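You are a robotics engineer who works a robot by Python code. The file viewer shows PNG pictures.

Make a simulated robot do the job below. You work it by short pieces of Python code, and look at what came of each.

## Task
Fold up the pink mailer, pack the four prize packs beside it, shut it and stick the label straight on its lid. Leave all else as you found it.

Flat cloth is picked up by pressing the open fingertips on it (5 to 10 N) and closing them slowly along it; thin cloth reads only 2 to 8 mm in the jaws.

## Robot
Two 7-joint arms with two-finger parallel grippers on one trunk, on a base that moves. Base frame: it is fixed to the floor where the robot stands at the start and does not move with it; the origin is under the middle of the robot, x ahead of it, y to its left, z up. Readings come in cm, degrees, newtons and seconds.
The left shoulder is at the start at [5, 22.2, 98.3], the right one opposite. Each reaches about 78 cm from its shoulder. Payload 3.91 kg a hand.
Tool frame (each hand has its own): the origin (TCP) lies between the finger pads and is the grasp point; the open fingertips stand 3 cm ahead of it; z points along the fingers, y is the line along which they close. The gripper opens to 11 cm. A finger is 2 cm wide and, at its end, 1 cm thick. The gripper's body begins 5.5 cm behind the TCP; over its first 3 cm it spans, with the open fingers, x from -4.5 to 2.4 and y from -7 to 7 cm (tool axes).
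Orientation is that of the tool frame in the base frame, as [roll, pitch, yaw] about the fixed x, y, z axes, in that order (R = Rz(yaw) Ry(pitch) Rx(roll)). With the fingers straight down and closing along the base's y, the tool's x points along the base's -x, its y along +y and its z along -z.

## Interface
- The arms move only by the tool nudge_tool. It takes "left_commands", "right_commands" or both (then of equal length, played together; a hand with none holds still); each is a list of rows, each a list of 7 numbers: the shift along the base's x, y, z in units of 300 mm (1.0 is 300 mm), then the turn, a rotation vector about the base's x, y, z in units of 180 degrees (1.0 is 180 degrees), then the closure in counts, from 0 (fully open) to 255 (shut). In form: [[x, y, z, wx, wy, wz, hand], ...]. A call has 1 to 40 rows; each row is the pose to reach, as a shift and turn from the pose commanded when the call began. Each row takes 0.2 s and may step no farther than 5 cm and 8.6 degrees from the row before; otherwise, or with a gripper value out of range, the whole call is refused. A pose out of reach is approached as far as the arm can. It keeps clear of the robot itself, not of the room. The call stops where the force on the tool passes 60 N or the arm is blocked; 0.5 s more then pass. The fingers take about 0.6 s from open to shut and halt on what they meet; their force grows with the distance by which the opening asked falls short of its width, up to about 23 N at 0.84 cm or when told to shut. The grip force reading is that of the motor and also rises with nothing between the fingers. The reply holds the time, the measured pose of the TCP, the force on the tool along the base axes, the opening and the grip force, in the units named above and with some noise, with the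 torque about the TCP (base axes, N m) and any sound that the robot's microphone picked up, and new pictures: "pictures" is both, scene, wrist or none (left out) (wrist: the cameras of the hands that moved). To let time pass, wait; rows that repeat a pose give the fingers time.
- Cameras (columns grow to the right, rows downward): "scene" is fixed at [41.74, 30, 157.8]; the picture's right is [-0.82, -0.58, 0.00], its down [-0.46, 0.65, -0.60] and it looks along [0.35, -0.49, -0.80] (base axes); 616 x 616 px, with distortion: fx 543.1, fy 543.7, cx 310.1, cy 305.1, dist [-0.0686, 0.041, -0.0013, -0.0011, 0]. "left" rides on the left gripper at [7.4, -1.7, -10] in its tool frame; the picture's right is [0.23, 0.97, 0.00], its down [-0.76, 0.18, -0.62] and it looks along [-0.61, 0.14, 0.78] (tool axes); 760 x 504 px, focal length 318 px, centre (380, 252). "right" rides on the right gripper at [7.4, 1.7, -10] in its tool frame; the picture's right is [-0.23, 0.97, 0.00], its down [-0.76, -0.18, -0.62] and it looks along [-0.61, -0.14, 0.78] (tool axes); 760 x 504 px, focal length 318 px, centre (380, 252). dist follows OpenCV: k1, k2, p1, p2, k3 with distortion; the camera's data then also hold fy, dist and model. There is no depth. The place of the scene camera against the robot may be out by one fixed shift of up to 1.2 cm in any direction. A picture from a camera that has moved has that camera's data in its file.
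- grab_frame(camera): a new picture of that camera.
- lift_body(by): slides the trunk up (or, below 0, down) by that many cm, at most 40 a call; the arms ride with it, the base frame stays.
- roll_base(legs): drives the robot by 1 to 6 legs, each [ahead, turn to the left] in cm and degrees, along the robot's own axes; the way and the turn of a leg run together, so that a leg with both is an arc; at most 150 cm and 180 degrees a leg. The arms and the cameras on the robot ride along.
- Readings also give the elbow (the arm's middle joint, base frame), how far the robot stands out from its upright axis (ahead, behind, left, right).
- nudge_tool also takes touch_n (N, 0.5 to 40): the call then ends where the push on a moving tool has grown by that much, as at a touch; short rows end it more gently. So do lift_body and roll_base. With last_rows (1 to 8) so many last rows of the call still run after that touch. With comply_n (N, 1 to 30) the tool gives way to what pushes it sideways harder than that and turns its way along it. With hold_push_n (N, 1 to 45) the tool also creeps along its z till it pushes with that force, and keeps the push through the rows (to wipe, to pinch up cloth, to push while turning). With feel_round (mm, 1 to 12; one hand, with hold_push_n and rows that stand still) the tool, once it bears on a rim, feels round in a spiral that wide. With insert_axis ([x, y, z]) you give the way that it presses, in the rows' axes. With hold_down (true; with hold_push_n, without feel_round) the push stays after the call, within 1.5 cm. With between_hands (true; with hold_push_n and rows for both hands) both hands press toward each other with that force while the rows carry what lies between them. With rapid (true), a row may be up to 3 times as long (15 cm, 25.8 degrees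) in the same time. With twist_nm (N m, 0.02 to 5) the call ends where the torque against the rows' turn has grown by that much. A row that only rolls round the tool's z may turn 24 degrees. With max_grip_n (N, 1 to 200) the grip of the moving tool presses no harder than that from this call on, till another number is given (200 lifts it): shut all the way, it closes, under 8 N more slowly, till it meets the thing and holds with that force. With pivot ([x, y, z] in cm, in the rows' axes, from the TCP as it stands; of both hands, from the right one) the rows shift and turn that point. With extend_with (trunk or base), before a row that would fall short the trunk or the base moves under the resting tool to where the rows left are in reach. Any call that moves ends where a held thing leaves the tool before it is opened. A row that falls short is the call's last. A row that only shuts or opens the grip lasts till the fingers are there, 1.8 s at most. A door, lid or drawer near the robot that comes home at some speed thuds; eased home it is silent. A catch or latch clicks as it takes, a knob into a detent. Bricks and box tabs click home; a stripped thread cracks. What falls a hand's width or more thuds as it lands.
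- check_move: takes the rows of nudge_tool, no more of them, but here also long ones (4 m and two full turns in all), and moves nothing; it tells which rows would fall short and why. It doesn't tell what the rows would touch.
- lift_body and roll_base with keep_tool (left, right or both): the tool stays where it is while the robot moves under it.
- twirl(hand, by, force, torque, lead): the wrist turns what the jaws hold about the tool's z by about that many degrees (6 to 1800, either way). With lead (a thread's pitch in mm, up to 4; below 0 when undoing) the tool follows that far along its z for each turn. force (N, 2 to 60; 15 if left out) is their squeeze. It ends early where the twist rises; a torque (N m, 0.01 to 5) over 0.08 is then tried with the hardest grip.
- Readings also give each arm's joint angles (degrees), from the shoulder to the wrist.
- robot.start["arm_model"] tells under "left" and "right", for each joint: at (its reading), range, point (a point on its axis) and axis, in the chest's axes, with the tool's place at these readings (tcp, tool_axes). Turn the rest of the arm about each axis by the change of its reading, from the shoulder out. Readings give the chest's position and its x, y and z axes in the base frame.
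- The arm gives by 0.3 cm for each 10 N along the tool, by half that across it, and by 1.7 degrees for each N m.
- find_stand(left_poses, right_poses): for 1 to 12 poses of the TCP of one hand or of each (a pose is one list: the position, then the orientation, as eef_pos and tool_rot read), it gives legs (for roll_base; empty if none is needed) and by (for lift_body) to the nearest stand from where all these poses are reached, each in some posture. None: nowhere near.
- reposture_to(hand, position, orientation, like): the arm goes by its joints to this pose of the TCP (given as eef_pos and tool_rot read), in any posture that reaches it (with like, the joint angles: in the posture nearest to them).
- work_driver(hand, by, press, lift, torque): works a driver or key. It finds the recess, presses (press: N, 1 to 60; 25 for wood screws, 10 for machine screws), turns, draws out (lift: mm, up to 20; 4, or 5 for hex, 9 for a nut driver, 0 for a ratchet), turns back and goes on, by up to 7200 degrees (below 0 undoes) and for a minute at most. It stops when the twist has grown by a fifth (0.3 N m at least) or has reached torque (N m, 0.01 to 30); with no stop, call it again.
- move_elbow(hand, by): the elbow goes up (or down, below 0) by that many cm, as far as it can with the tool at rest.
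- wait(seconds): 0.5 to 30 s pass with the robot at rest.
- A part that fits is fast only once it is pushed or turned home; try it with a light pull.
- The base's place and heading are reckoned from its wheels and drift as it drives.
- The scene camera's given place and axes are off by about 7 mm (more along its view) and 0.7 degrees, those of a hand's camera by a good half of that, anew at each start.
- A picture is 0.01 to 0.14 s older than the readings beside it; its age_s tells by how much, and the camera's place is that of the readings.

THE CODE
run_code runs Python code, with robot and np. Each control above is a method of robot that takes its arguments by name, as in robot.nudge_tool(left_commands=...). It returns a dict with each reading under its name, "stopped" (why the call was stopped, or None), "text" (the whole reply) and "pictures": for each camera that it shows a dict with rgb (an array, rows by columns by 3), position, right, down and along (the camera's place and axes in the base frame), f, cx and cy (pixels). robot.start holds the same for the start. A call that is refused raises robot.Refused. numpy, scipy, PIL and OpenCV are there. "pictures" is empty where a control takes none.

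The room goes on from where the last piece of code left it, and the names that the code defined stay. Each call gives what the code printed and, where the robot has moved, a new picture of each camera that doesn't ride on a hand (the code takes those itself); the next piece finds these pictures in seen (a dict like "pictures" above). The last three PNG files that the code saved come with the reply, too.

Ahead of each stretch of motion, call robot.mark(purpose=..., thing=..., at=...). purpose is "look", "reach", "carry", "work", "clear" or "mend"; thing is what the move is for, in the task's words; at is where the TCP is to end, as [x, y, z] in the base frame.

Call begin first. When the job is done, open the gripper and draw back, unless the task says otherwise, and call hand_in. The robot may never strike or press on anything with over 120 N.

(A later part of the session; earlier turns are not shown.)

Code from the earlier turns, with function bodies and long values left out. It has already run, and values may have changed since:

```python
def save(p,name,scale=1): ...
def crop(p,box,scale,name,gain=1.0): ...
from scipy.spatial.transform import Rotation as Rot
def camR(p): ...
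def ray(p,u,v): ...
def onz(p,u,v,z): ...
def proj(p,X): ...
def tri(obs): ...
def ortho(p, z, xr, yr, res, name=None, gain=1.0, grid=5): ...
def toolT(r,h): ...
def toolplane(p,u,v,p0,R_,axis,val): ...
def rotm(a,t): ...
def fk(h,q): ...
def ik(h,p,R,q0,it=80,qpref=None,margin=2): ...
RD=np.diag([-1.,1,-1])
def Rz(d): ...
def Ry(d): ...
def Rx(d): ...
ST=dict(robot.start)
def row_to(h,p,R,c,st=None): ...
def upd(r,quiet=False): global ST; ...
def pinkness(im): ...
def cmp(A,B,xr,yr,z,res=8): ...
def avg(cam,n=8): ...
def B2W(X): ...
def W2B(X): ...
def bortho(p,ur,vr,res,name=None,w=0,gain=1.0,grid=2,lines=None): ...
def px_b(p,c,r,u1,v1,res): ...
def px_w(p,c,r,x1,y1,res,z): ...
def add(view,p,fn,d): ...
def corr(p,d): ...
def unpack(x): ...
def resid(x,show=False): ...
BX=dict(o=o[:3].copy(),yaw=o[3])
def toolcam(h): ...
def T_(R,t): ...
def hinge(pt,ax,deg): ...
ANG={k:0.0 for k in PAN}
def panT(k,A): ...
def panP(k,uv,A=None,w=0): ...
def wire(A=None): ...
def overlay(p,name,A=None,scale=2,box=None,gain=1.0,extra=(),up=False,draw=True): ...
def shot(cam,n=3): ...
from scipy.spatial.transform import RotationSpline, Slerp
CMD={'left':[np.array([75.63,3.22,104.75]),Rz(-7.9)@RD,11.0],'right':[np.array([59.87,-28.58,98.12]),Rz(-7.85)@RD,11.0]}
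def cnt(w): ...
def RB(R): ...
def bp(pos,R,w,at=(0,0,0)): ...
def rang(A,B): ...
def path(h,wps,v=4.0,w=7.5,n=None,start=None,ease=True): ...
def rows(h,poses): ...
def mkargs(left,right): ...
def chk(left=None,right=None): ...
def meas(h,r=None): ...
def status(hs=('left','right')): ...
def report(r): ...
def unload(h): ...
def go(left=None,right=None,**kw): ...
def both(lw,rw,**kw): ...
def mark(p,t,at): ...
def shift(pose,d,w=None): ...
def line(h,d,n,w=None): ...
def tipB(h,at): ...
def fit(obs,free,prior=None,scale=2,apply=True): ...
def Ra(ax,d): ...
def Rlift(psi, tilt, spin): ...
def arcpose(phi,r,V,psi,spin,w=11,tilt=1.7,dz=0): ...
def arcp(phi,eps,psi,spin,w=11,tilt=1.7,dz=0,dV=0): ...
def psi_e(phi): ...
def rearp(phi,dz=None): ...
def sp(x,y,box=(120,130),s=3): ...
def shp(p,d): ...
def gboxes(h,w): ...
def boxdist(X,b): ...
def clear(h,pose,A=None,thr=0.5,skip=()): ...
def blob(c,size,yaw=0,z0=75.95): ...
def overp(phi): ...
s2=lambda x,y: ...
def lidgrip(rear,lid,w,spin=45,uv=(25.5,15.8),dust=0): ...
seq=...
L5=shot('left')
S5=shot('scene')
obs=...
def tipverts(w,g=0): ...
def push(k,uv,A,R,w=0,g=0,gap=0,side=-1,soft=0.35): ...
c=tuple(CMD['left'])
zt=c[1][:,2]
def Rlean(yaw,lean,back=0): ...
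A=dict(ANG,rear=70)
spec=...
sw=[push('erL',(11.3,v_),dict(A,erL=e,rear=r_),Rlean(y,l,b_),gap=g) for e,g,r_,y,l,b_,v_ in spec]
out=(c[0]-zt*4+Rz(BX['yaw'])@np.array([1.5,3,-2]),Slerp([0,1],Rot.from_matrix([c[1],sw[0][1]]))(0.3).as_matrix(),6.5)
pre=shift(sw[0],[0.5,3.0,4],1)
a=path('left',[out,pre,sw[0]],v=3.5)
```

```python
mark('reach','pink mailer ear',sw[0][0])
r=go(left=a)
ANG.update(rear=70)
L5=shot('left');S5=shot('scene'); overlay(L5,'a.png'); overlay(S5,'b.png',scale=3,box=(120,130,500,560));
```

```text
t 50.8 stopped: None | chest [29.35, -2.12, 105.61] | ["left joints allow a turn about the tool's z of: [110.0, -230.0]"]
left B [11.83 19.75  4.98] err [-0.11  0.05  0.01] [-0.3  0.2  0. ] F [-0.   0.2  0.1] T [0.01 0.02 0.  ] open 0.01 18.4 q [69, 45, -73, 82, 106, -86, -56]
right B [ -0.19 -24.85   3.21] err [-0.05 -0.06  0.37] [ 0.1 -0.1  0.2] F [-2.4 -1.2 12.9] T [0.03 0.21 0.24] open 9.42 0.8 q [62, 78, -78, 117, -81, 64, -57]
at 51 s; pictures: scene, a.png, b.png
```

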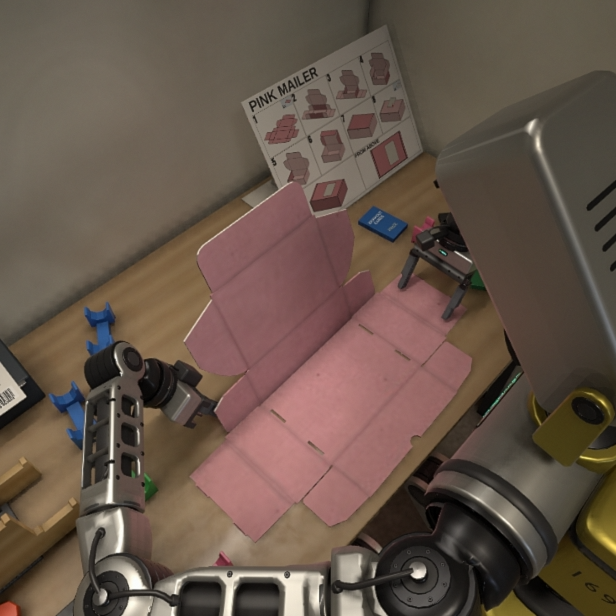

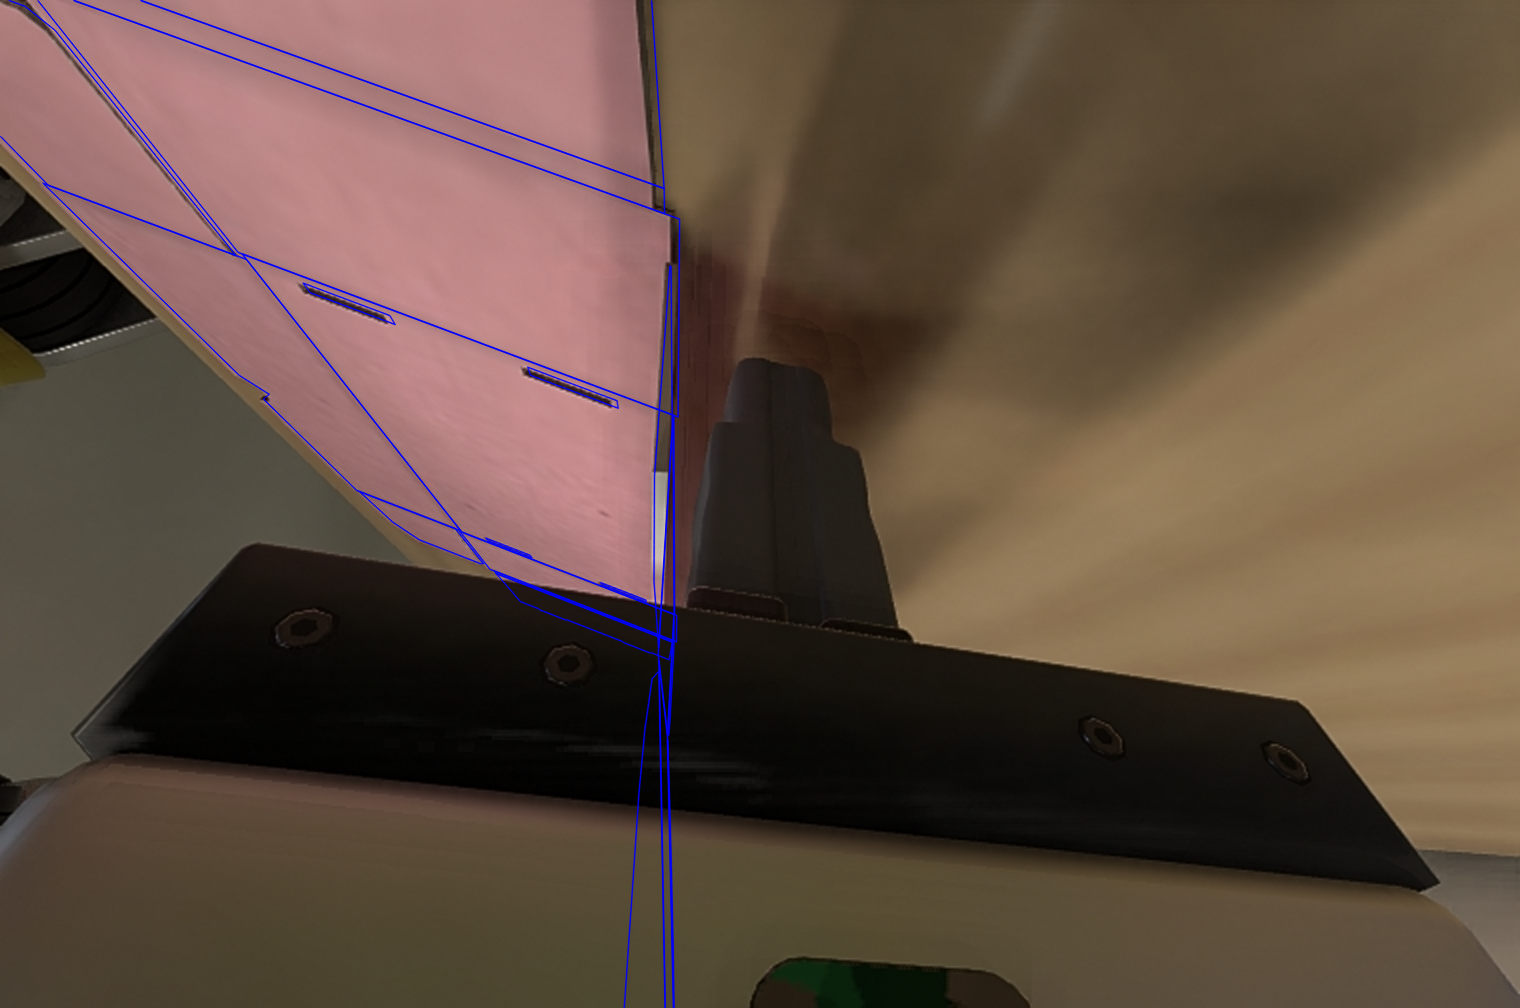

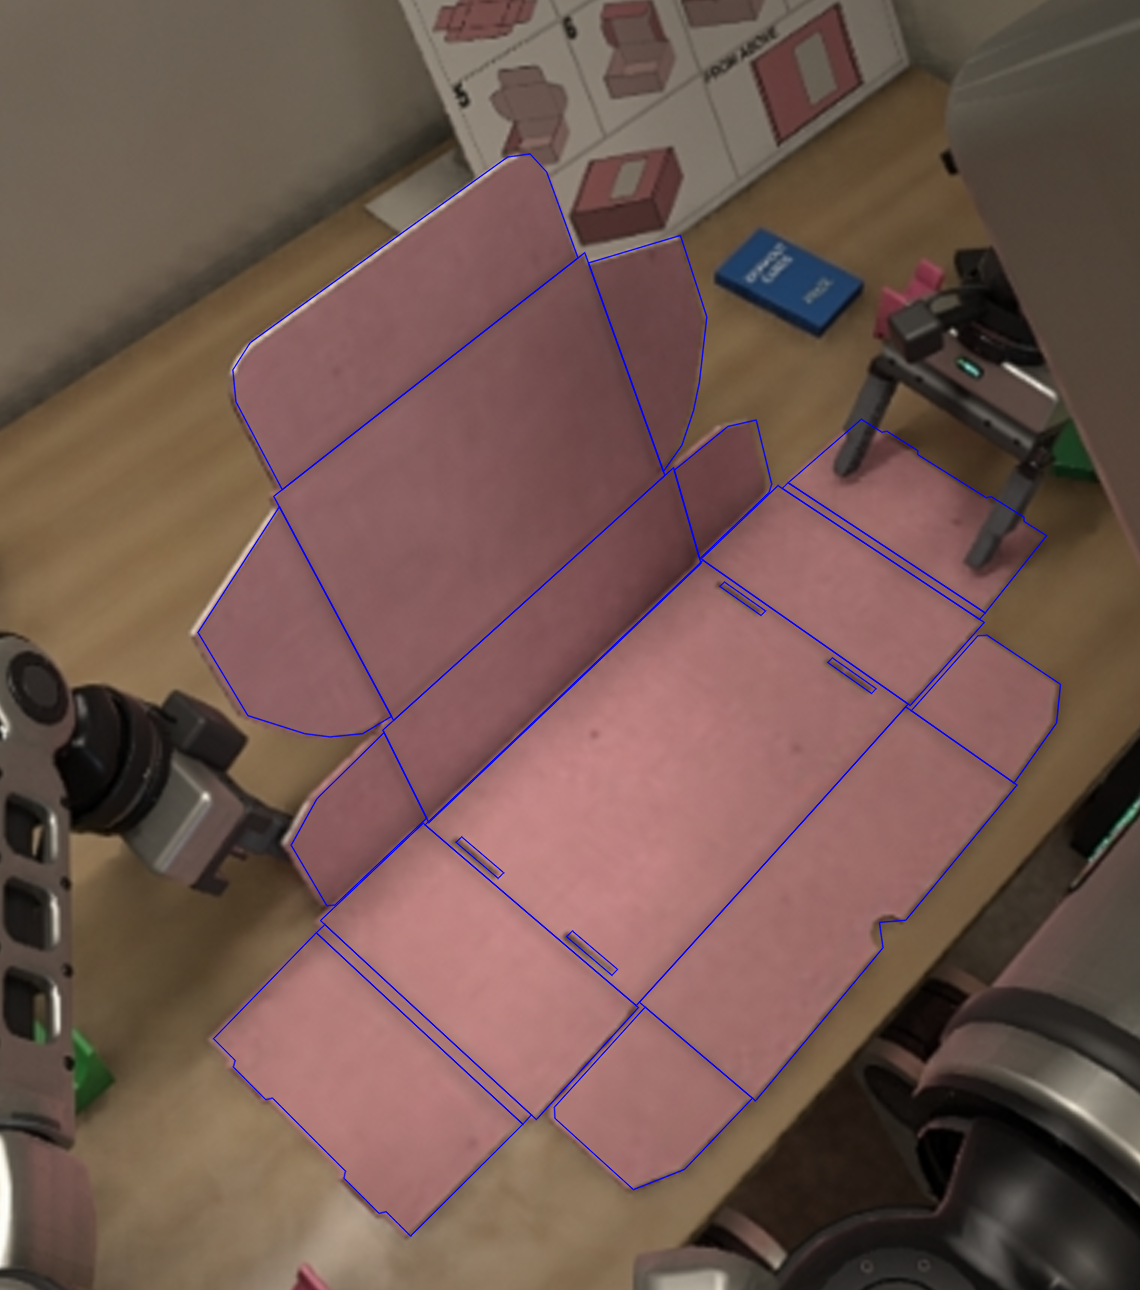

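```python
mark('work','pink mailer ear',sw[-1][0])
r=go(left=path('left',sw[1:],v=2.2,w=7))
ANG.update(rear=65,erL=146)
L5=shot('left');S5=shot('scene'); overlay(L5,'a.png'); overlay(S5,'b.png',scale=3,box=(120,130,500,560));
```

```text
t 53.3 stopped: None | chest [29.34, -2.12, 105.61] | ["left joints allow a turn about the tool's z of: [240.0, -180.0]"]
left B [4.73 8.95 6.59] err [ 0.12  0.01 -0.13] [-0.2 -0.2  0.1] F [-1.3 -0.8  0.7] T [-0.02 -0.01 -0.02] open 0.01 18.1 q [67, 45, -78, 125, 60, -72, 31]
right B [ -0.19 -24.85   3.21] err [-0.05 -0.06  0.37] [ 0.1 -0.1  0.2] F [-1.4 -1.1 13.6] T [0.01 0.25 0.24] open 9.42 0.3 q [62, 78, -78, 117, -81, 64, -57]
at 53 s; pictures: scene, a.png, b.png
```

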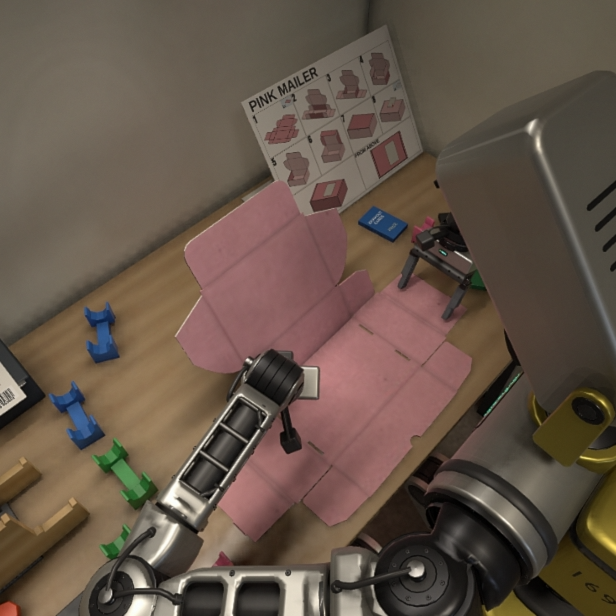

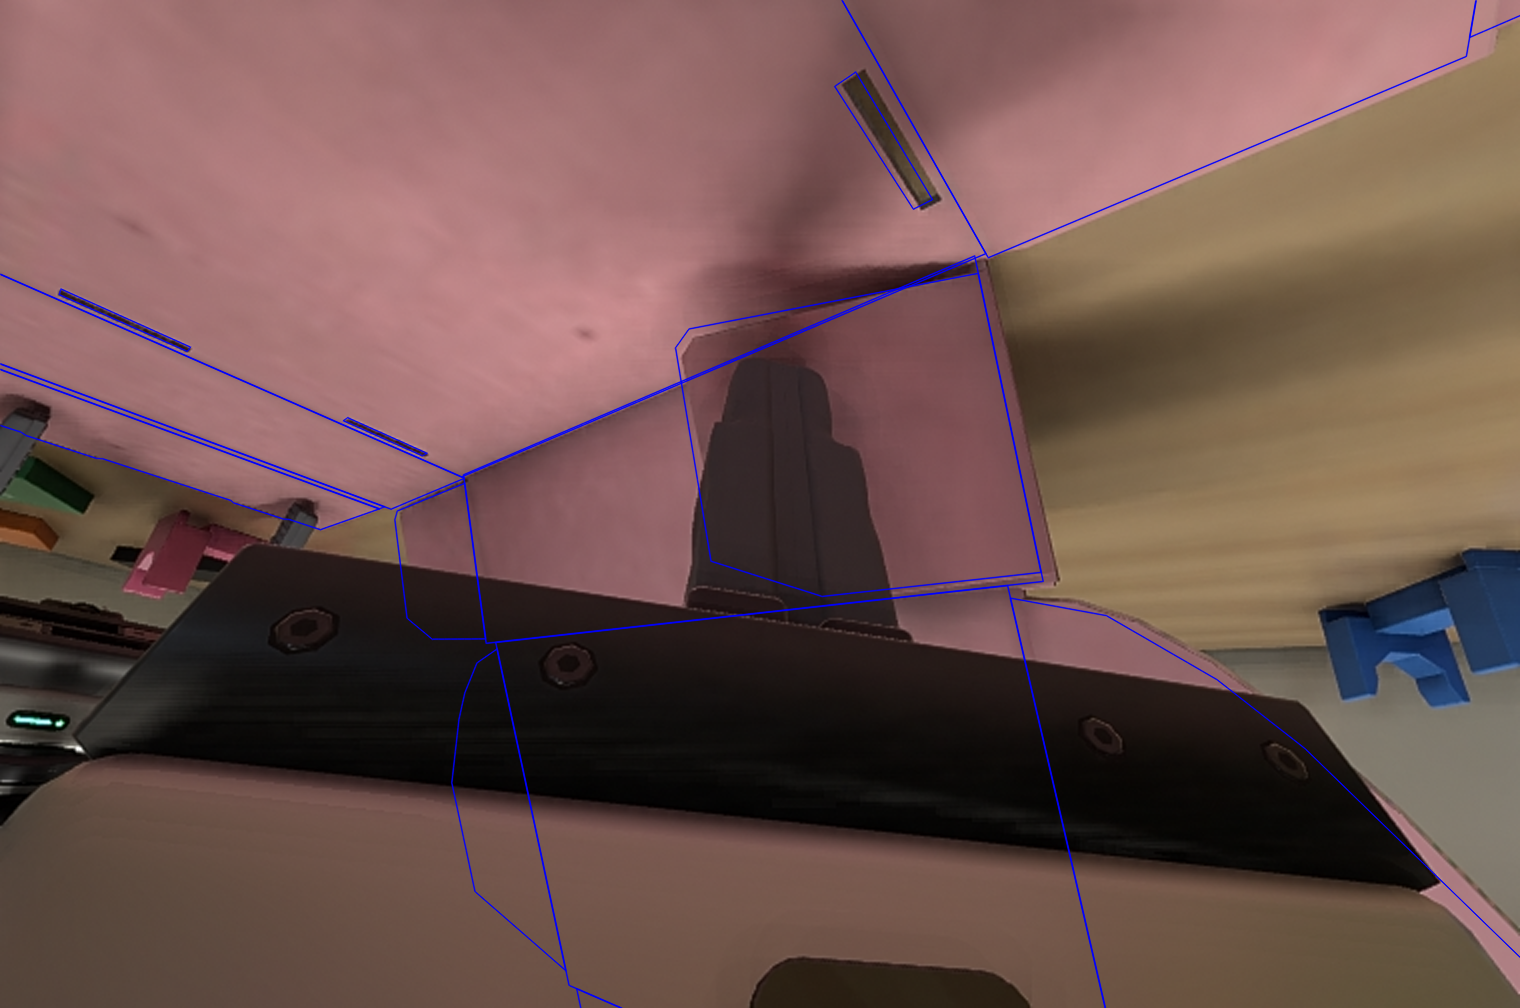

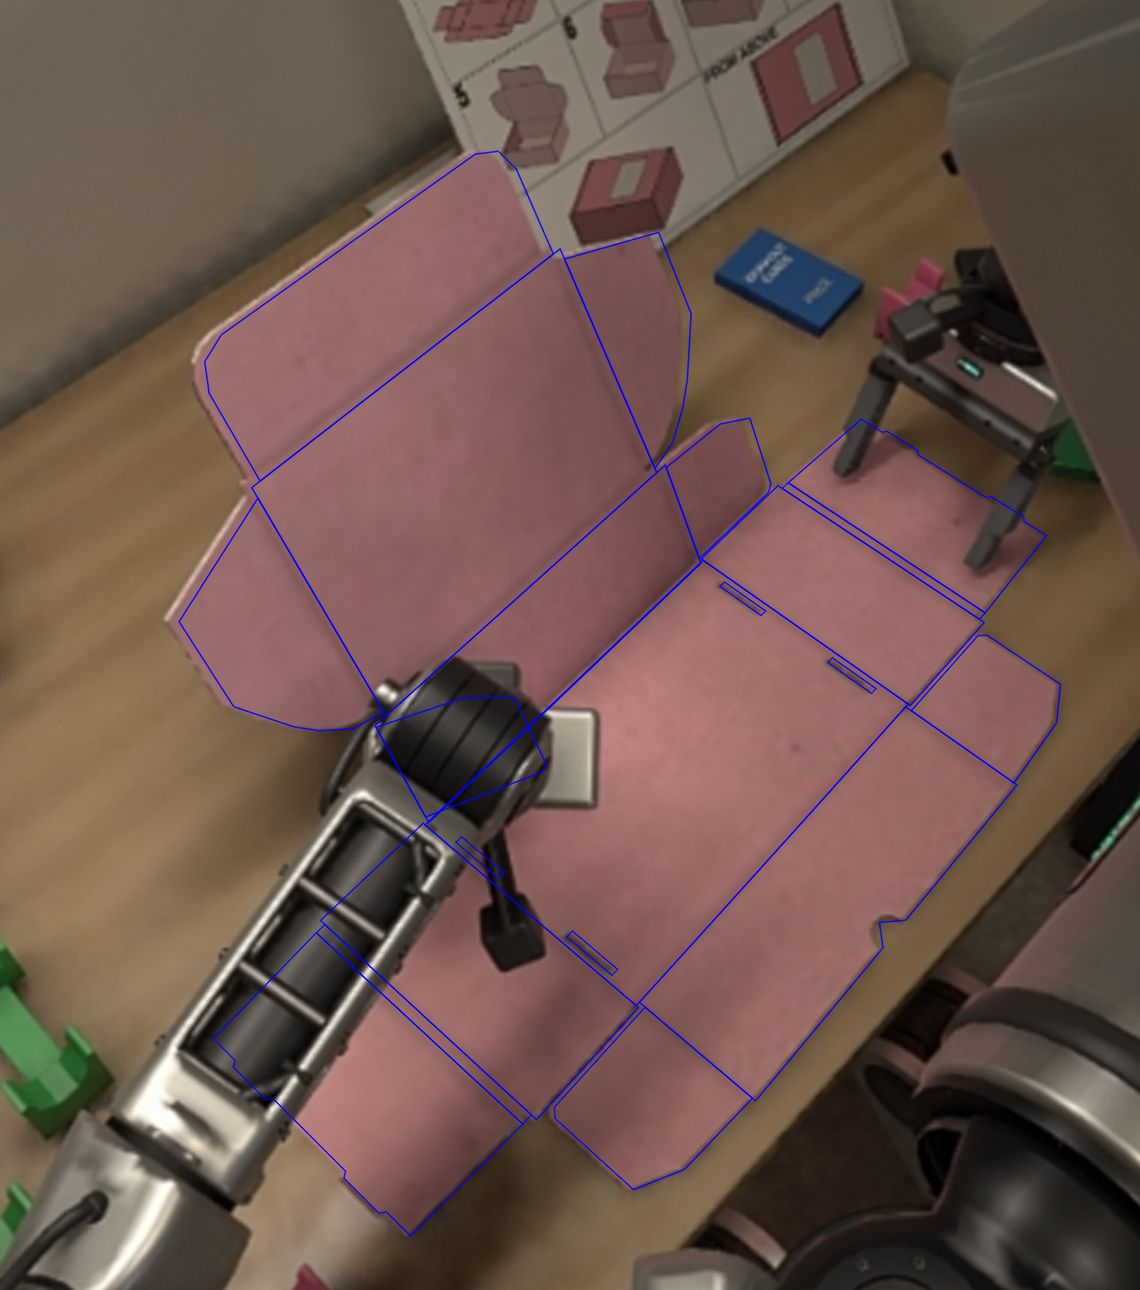

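```python
ANG.update(rear=63)
s3=[push('erL',(11.3,17.4),dict(ANG,erL=e,rear=r_),Rlean(42,25)) for e,r_ in [(155,62),(164,61)]]
for q in s3: print(W2B(q[0]).round(1),clear('left',q,dict(ANG,erL=164,rear=61),thr=1.0))
r=go(left=s3+[s3[-1]]*3)
ANG.update(rear=61,erL=164)
L5=shot('left'); overlay(L5,'a.png');
```

```text
[5.5 8.4 6.5] f+/erL:0.9
[6.1 8.  6.2] f+/erL:0.1 f-/erL:0.5
t 54.5 stopped: None | chest [29.34, -2.12, 105.61] | ["left joints allow a turn about the tool's z of: [230.0, -180.0]"]
left B [6.39 7.97 6.14] err [ 0.22 -0.01 -0.02] [-0.1 -0.1 -0.2] F [ 0.5  0.5 -0.1] T [-0.01 -0.    0.04] open 0.01 18.2 q [68, 40, -78, 120, 61, -74, 32]
right B [ -0.19 -24.85   3.21] err [-0.05 -0.06  0.37] [ 0.1 -0.1  0.1] F [-1.7 -2.3 12.4] T [0.   0.18 0.24] open 9.42 0.5 q [62, 78, -78, 117, -81, 64, -57]
at 55 s; pictures: scene, a.png
```

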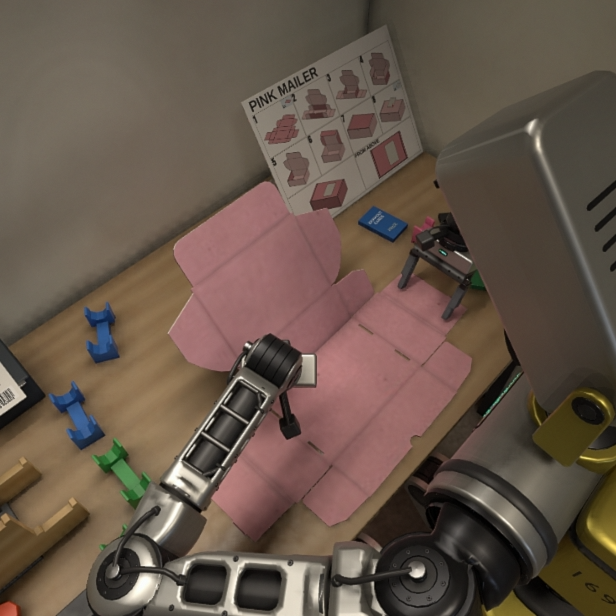

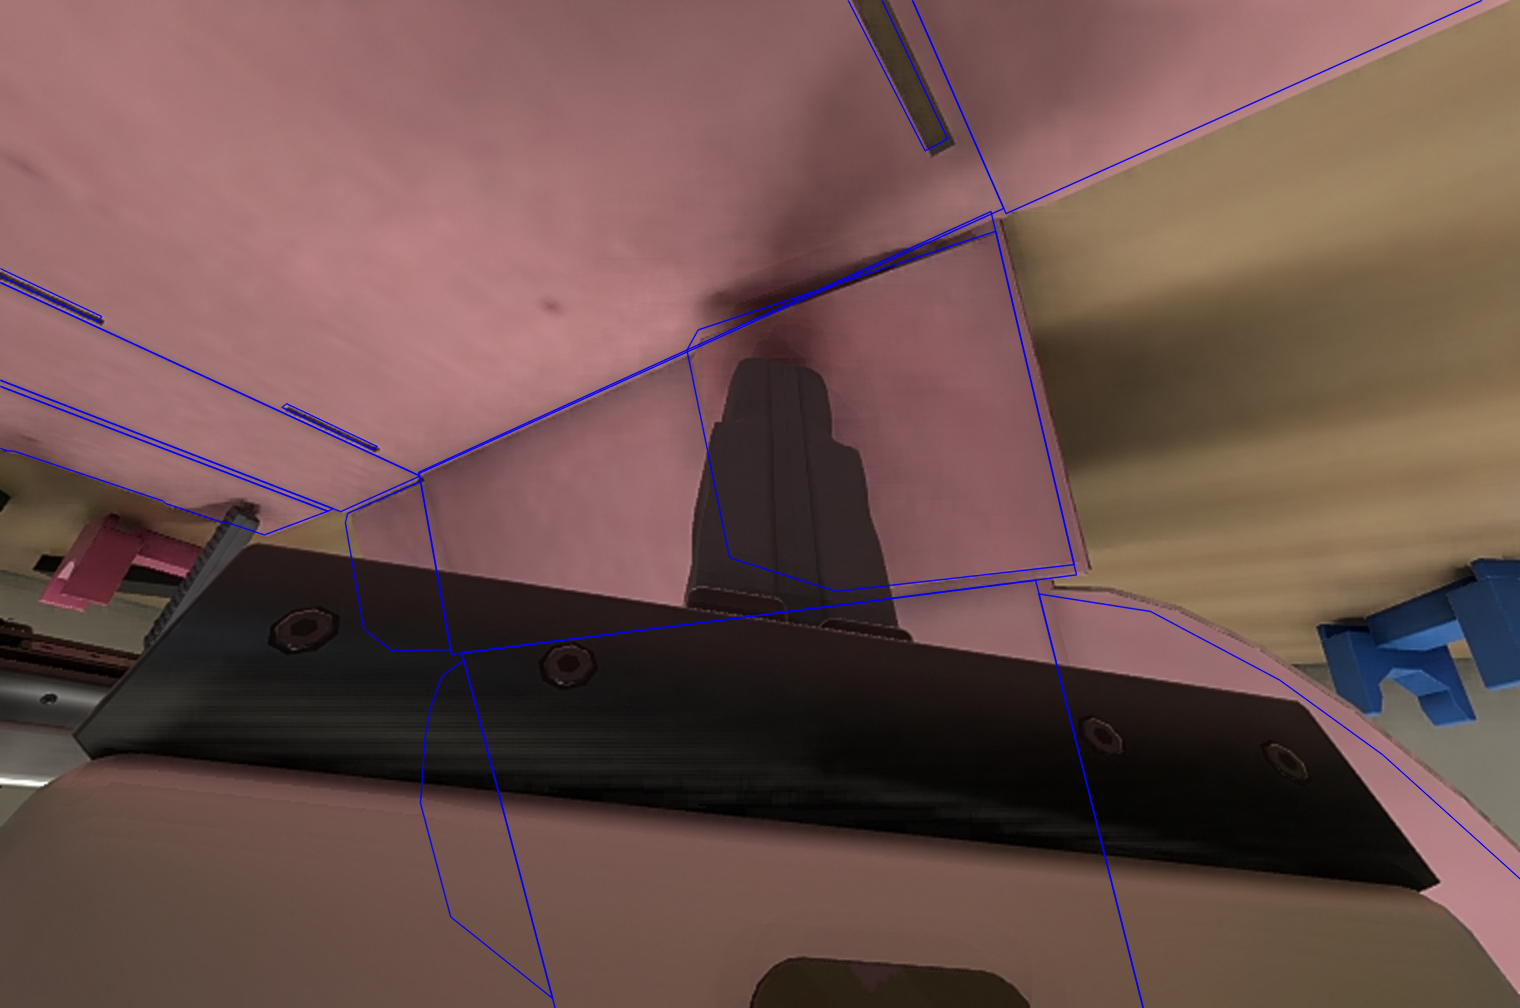

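```python
A=dict(ANG,rear=70,erL=92)
holdL=bp([3.0,4.3,0.5],Rlean(62,0),7,at=(0,0,3))
w1=push('erL',(11.3,17.6),dict(A,erL=128,rear=66),Rlean(44,22))
w2=(B2W([0.8,9.3,6.2]),RB(Rlean(52,12)),1.0)
w3=(B2W([1.8,5.8,5.0]),RB(Rlean(60,3)),5.5)
a=path('left',[w1,w2,w3,holdL],v=2.5,w=7)
for q in a: print(W2B(q[0]).round(1),round(q[2],1),clear('left',q,A,thr=1.0))
print([clear('left',holdL,dict(A,front=f),thr=1.0,skip=('base','table')) for f in (60,90,120,150,165)])
if chk(a):
    mark('reach','pink mailer base',holdL[0])
    r=go(left=a)
    c=tuple(CMD['left'])
    r=go(left=[c]*5,hold_push_n=16,insert_axis=[0,0,-1],hold_down=True)
    ANG.update(rear=70,erL=92)
    L5=shot('left');S5=shot('scene'); overlay(L5,'a.png'); overlay(S5,'b.png',scale=3,box=(120,130,500,560));
```

```text
[5.6 9.1 6.7] 0.0 f+b/erL:0.4
[ 4.4 10.4  7.3] 0.0 f+/erL:0.4 f+b/erL:-0.4 f-/erL:1.0 f-b/erL:0.4
[ 2.6 10.2  7.1] 0.2 f+/erL:0.4 f+b/erL:-0.2
[0.9 9.5 6.4] 0.8 f+b/erL:0.7
[1.  8.3 5.8] 2.3 f+b/erL:0.8
[1.7 6.2 5.2] 5.1 
[2.4 4.9 4.2] 6.5 
[3.  4.3 3.5] 7.0 f+/base:0.6 f-/base:0.6 f+/table:0.6 f-/table:0.6
['', '', '', '', 'f-/front:0.5']
check: every row is in reach
t 56.5 stopped: None | chest [29.35, -2.12, 105.61] | ["left joints allow a turn about the tool's z of: [230.0, -120.0]"]
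left B [3.12 4.43 3.3 ] err [ 0.1   0.11 -0.17] [ 0.1 -0.1 -0.2] F [-0.9  1.5  0.9] T [ 0.01  0.   -0.01] open 6.99 0.1 q [69, 21, -81, 105, 72, -96, 55]
right B [ -0.17 -24.84   3.21] err [-0.03 -0.05  0.37] [ 0.1 -0.1  0. ] F [-1.4 -0.8 13.7] T [-0.02  0.24  0.12] open 9.42 0.6 q [62, 78, -78, 117, -81, 64, -57]
t 57.7 stopped: None | chest [29.29, -2.25, 105.66] | ["left joints allow a turn about the tool's z of: [230.0, -130.0]"]
left B [3.19 4.32 3.18] err [-0.02  0.03  0.48] [-0.2 -0.3 -0.1] F [-1.5  1.9 16. ] T [0.07 0.09 0.01] open 6.98 0.1 q [69, 21, -81, 105, 71, -96, 55]
right B [ -0.18 -24.85   3.21] err [-0.04 -0.06  0.37] [ 0.2 -0.1  0. ] F [ 0.1 -0.3 14.2] T [0.05 0.32 0.14] open 9.42 0.6 q [62, 78, -78, 117, -81, 64, -57]
at 58 s; pictures: scene, a.png, b.png
```

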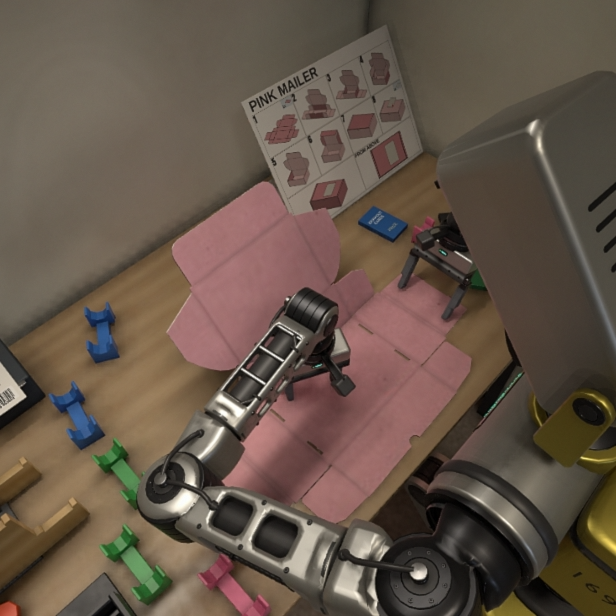

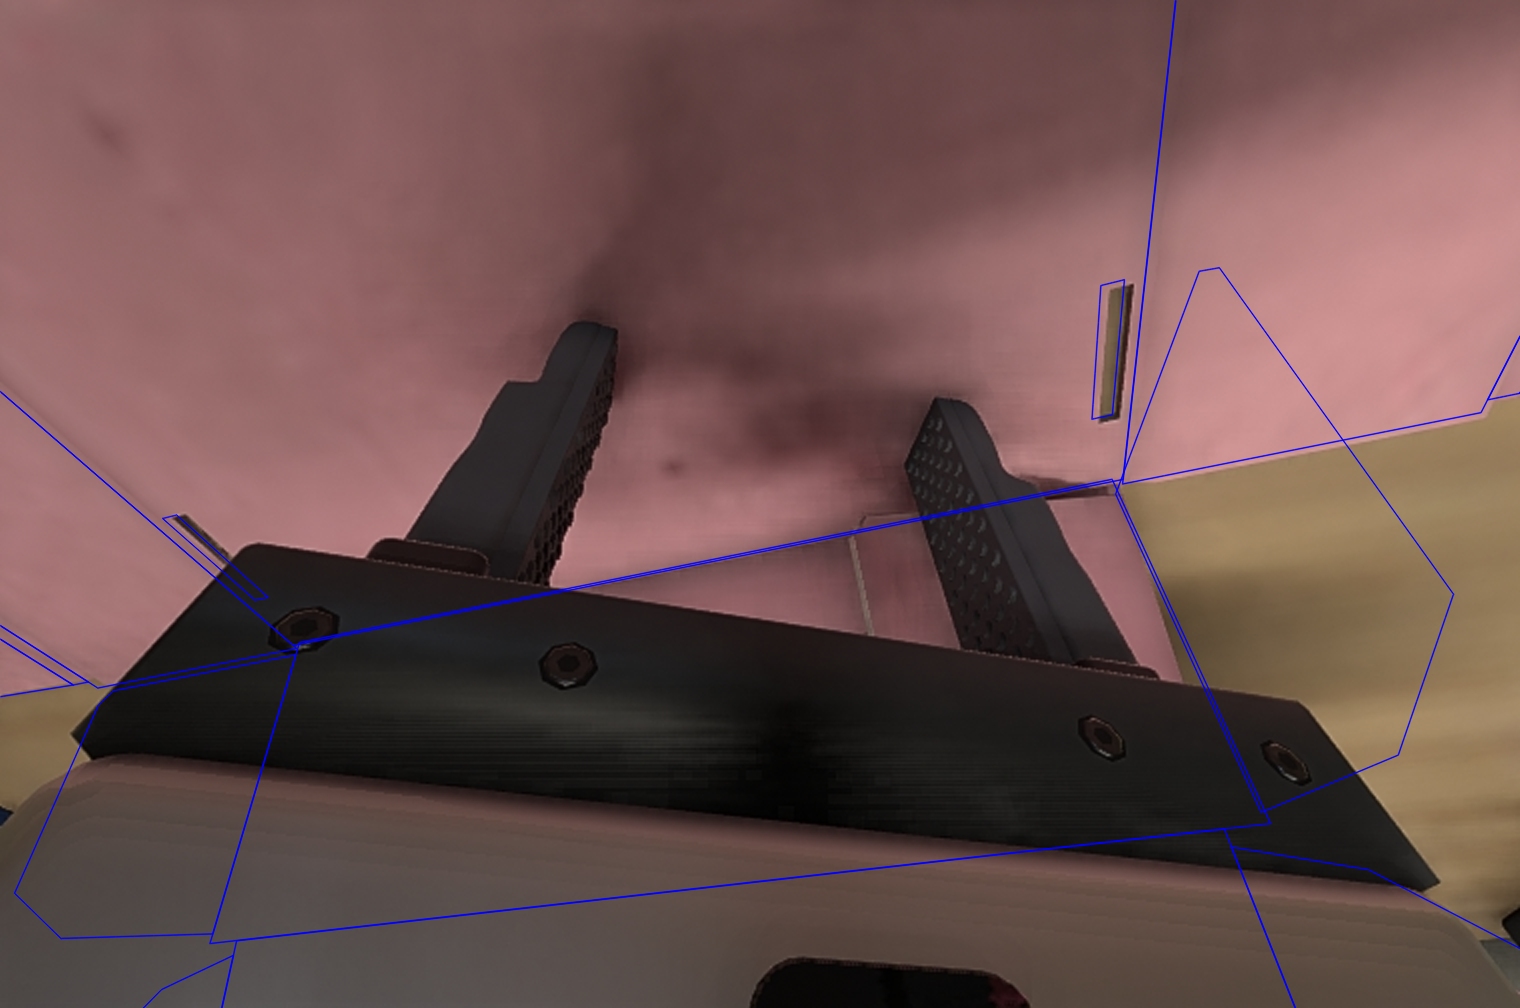

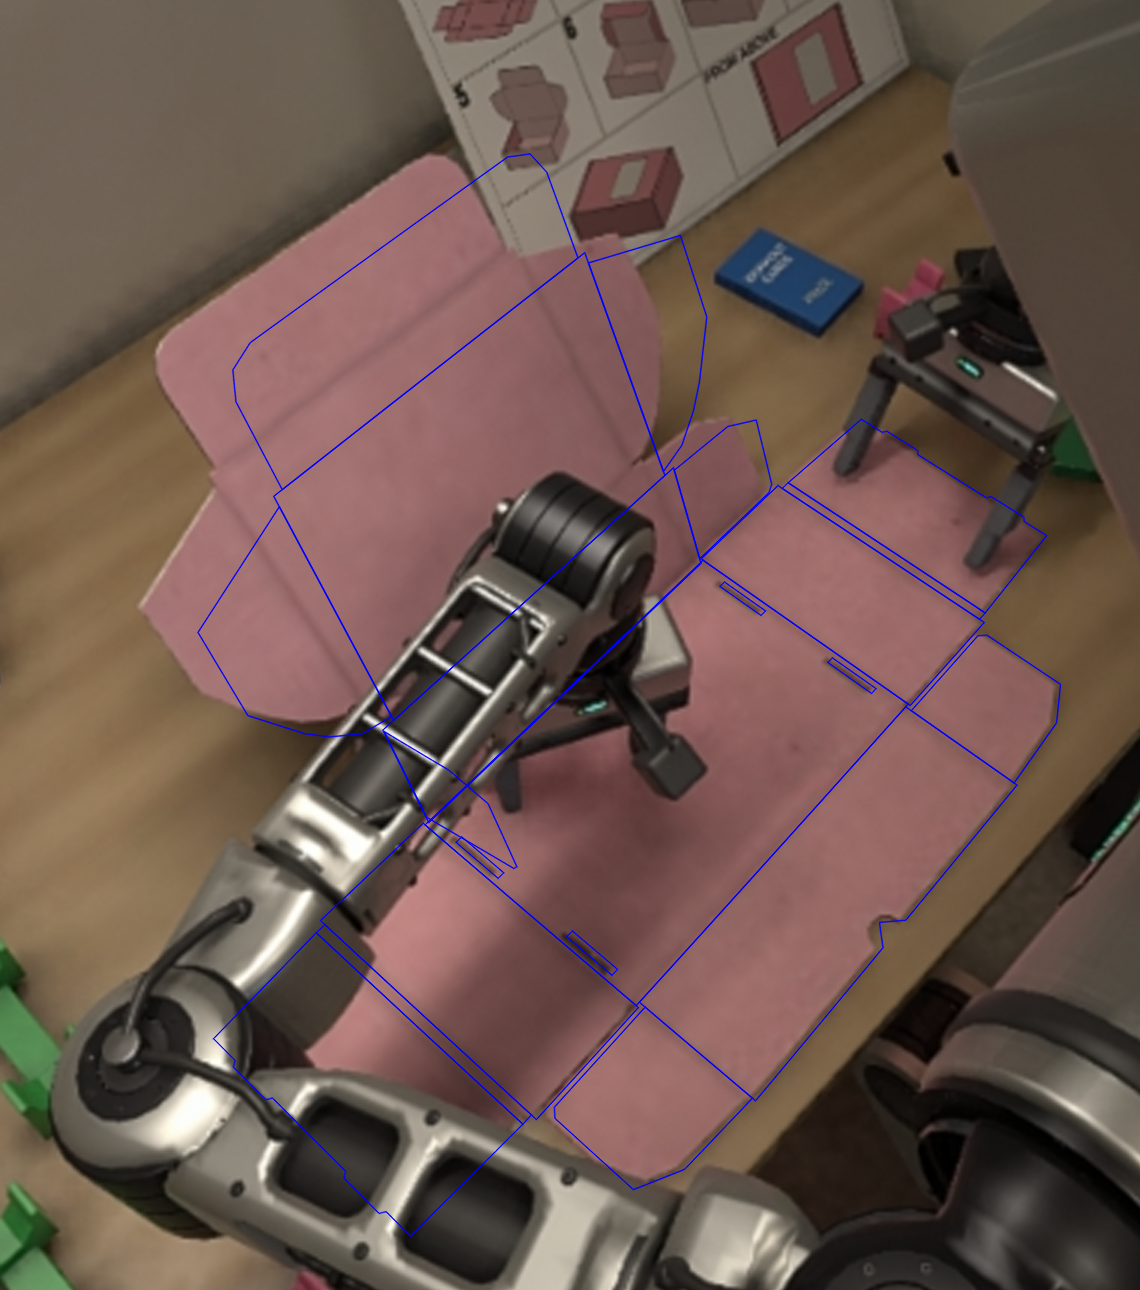

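```python
obs=[(L5,'base',(4.17,11.7),(1116,353)),(L5,'outL',(8,20.17),(1486,417)),(L5,'base',(4.41,1.38),(673,467)),(L5,'base',(-4.9,-5.71),(103,130))]
fit(obs,['u','v','yaw'],apply=False)
obs=[(S5,'dustR',(28.07,-18.08),sp(616,237),3),(S5,'dustL',(28.07,18.08),sp(142,607),3),(S5,'dustL',(30.4,11.25),sp(215,489),3),(S5,'erR',(13.9,-19.5),sp(728,420),3),(S5,'dustR',(15.95,-11.25),sp(631,468),3),
(L5,'erL',(8.25,19.1),(866,518)),(L5,'erL',(8.65,19.5),(853,536))]
ANG.update(rear=57,erL=155)
fit(obs,['rear','lid','erL'])
print(clear('left',(meas('left')[0],meas('left')[1],7),thr=2.5))
overlay(L5,'a.png',gain=1.3);overlay(L5,'b.png',scale=6,box=(400,180,620,350),draw=False,gain=1.6);
```

```text
fit {'u': 0.04, 'v': 0.19, 'yaw': -0.25} res [-0.2, 1.2, -0.1, -0.9, -0.7, -1.2, 0.7, -0.1]
fit {'rear': 52.65, 'lid': -3.48, 'erL': 150.15} res [-1.0, -1.1, 0.2, -0.2, 0.5, -0.0, 2.2, -1.5, 1.4, -1.1, 0.1, -0.2, 0.1, 0.7]
f+/base:0.2 f-/base:0.2 f+/rear:1.8 f+/erL:0.0 f+b/erL:0.5 body/erL:1.5 f+/table:0.3 f-/table:0.3
at 58 s; pictures: a.png, b.png
```

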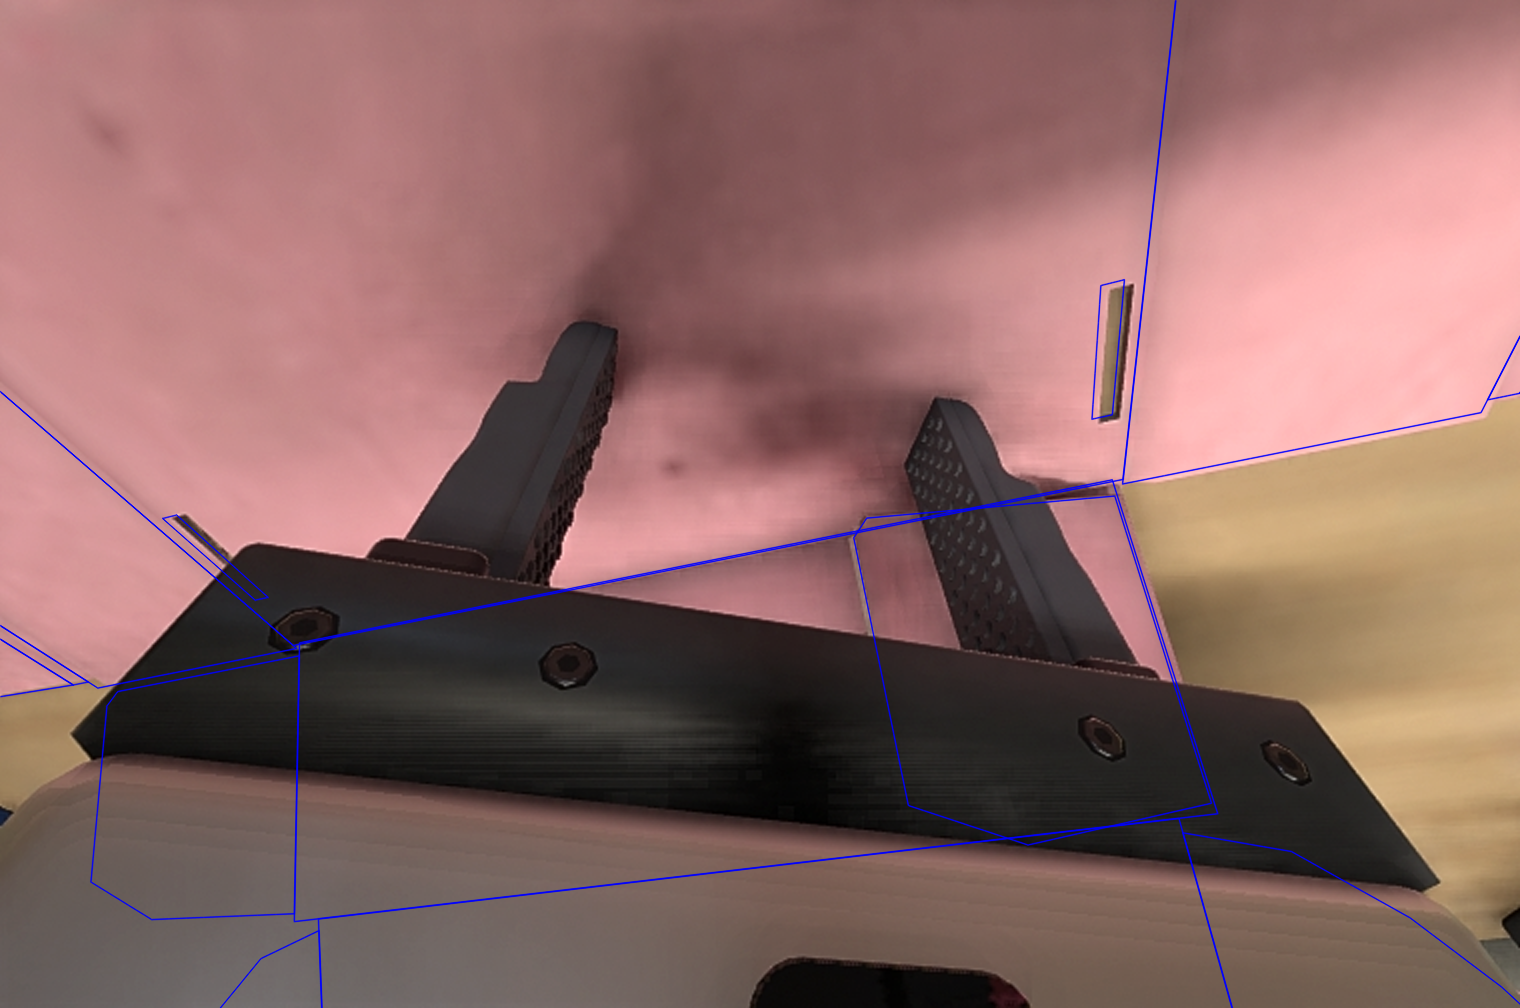

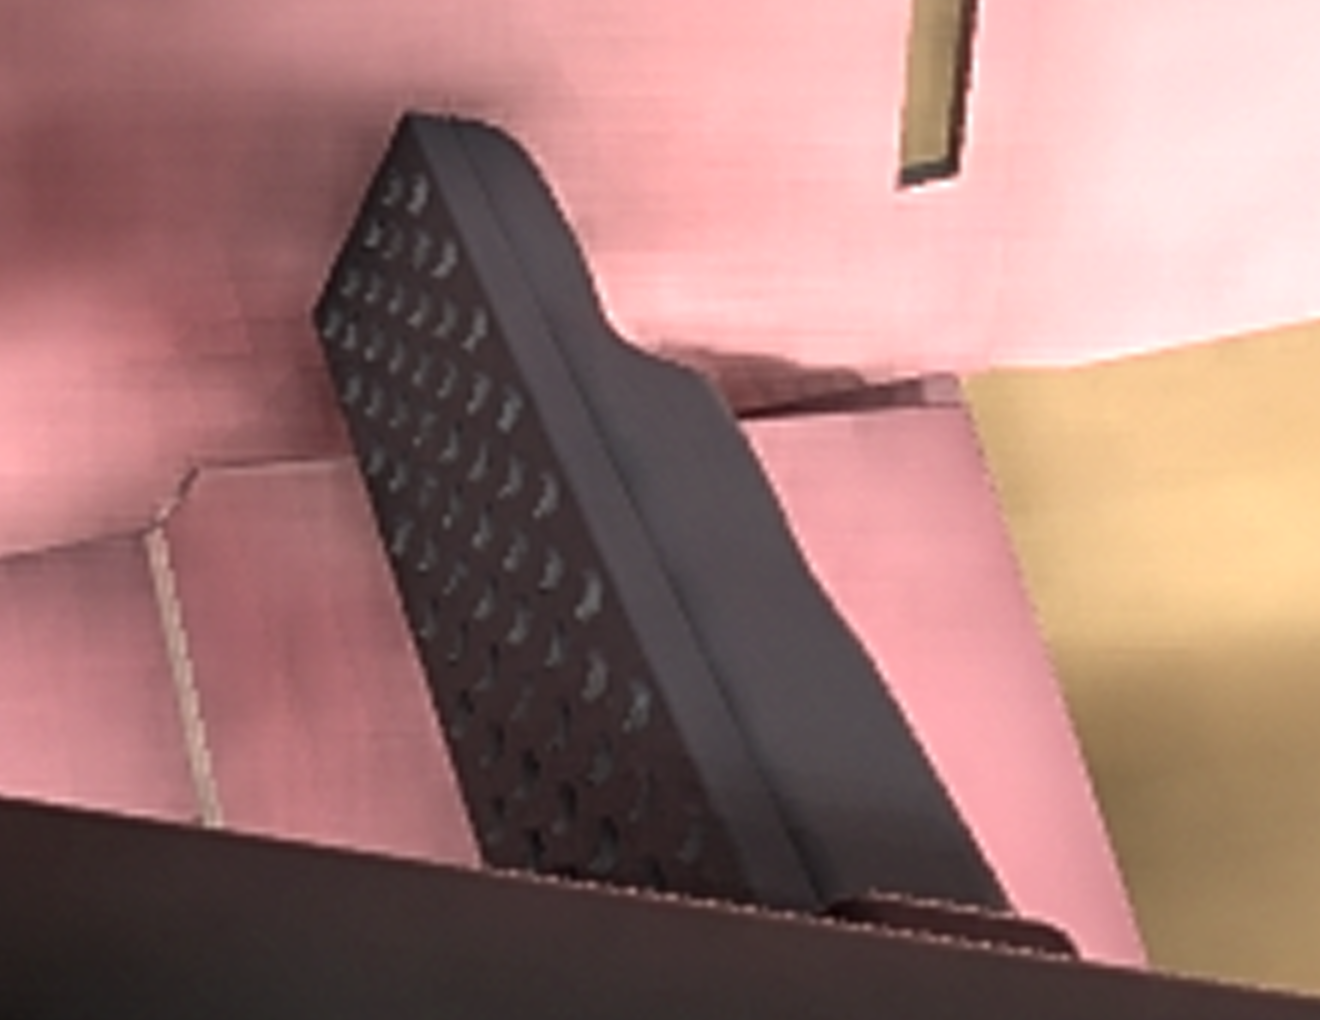

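```python
def Rfront(bias,tilt,lean):
    return Rz(bias)@Rx(lean)@Rz(-90)@RD@Rx(-tilt)
WF=7.0; AF=(0.94,-WF/2,3); VF=-7.6
print(Rfront(-1.3,2.3,0).round(2),Rfront(0,2.3,25).round(2))
pf=bp([-15.65-0.55,VF,0.6],Rfront(-1.3,2.3,0),WF,at=AF)
c=tuple(CMD['right'])
b=path('right',[shift(c,[-1.5,1,2.5]),shift(pf,[1,-2.5,3]),pf],v=3.5)
for q in b: print(W2B(q[0]).round(1),round(q[2],1),clear('right',q,thr=1.0))
def frontp(phi,A0,eps=0.0):
    r=-7.85-A0[0]-eps
    lean=np.interp(phi,[0,3,20,100,160],[0,2,25,25,30]); bias=np.interp(phi,[5,25,70],[-1.3,1.5,0])
    if phi<=90:
        dz=-np.interp(phi,[58,72,90],[0,0.4,1.3]); pos=[-7.85-r*np.cos(np.radians(phi))-np.interp(phi,[30,90],[0,0.2]),A0[1],A0[2]+r*np.sin(np.radians(phi))+dz]
        return bp(pos,Rfront(bias,2.3,lean),WF,at=AF)
    w=np.interp(phi,[90,130],[WF,4.5])
    return push('front',(-13.5,A0[1]-1.6),dict(ANG,front=phi),Rfront(0,2.3,lean),w=w,g=-1,soft=0.05)
A0t=np.array([-15.5,VF,-0.05])
fs=[3,8,14,20,30,42,54,66,78,90,102,116,130,144,155,162]
ps=[frontp(f,A0t) for f in fs]
for f,q in zip(fs,ps): print(f,W2B(q[0]).round(1),clear('right',q,dict(ANG,front=f),thr=0.6))
chk(None,b+[shift(pf,[0,0,-0.7])]+ps)
```

```text
[[ 0.02  1.    0.04]
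 [ 1.   -0.02 -0.  ]
 [ 0.    0.04 -1.  ]] [[-0.    1.    0.04]
 [ 0.91 -0.02  0.42]
 [ 0.42  0.04 -0.91]]
[ -0.8 -24.4   4.2] 9.5 
[ -2.2 -23.4   5.5] 9.5 
[ -4.2 -21.4   6. ] 9.1 
[ -6.4 -18.9   6.3] 8.5 
[ -8.6 -16.2   6.6] 7.8 
[-10.5 -13.5   6.7] 7.2 
[-11.9 -11.1   6.7] 7.0 
[-12.6  -9.4   5.1] 7.0 
[-12.8  -8.6   3.7] 7.0 f+/front:1.0 f-/front:0.9 f-/table:0.7
3 [-12.1  -8.7   3.5] f-/front:-0.0 f-/table:0.4
8 [-12.1  -9.1   4. ] f-/front:-0.1
14 [-11.9  -9.4   4.5] f-/front:-0.1
20 [-11.6  -9.7   5. ] f-/front:-0.1
30 [-11.   -9.7   6.2] f-/front:-0.2
42 [-10.2  -9.7   7.5] f-/front:-0.1
54 [-9.  -9.7  8.6] f-/front:-0.0
66 [-7.7 -9.8  9.2] f-/front:0.1
78 [-6.2 -9.8  9.2] f-/front:0.1
90 [-4.7 -9.8  8.7] f-/front:0.2 f-b/front:0.3
102 [-3.8 -9.7  8.7] f-/front:0.1
116 [-2.9 -9.7  8.3] f-/front:0.1
130 [-2.2 -9.8  7.5] f-/front:0.2
144 [-1.2 -9.9  6.5] f-/front:0.2
155 [-0.6 -9.9  5.6] f-/front:0.2
162 [-0.4 -9.9  4.9] f-/front:0.1
check: right hand would fall short: row 6, 7, 8, 9, 10, 11, 12, 13, 14, 15, 16, 17 (row 6: joint 4 at its end (1 is at the shoulder); short by 3.4 cm and 5.0 degrees; another posture of the arm reaches the last pose; with extend_with the robot looks for a place from which the rows are in reach)
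at 58 s; pictures: scene
```

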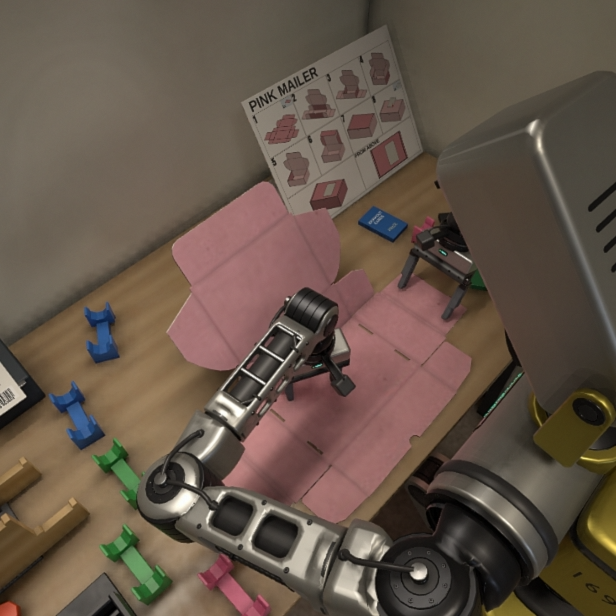

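```python
def chest():
    R=np.array(ST['chest axes']).T; return np.array(ST['chest position']),R
def iktest(h,poses,dH=0,dx=0,verbose=True):
    cp,cR=chest(); cp=cp+[0,0,dH]+cR[:,0]*dx; q=np.array(ST[h+'_joint angles']); out=[]
    for p,R,w in poses:
        q,ep,er,pts=ik(h,cR.T@(p-cp),cR.T@R,q,margin=3)
        out.append((q.round().astype(int).tolist(),round(ep,1),round(er,1),W2B(cR@pts[3]+cp).round().astype(int).tolist()))
    if verbose:
        for o_ in out: print(o_)
    return out
allp=b+[shift(pf,[0,0,-0.7])]+ps
for dH in (0,4,7,10):
    o_=iktest('right',allp,dH,verbose=False); print(dH,[x[0][3] for x in o_],max(x[1] for x in o_))
print(robot.find_stand(right_poses=[list(q[0])+list(Rot.from_matrix(q[1]).as_euler('xyz',degrees=True)) for q in allp[6:18]]))
```

```text
0 [119, 124, 131, 138, 141, 141, 141, 141, 141, 141, 141, 141, 141, 141, 141, 141, 141, 141, 139, 136, 134, 132, 130, 128, 126, 125] 1.9
4 [116, 121, 129, 136, 141, 141, 141, 141, 141, 141, 141, 141, 141, 141, 141, 141, 141, 141, 138, 134, 132, 130, 128, 125, 123, 122] 1.0
7 [113, 119, 126, 133, 139, 141, 141, 140, 138, 137, 137, 140, 141, 141, 141, 141, 140, 138, 135, 132, 130, 128, 125, 122, 120, 119] 0.3
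10 [110, 116, 123, 130, 136, 139, 139, 136, 134, 133, 133, 136, 137, 137, 137, 138, 137, 135, 133, 129, 127, 125, 122, 119, 117, 115] 0.0
{'stopped': None, 'text': 'legs: []\nby: 10.0', 'legs': [], 'by': 10.0, 'pictures': {}}
at 58 s; pictures: scene
```

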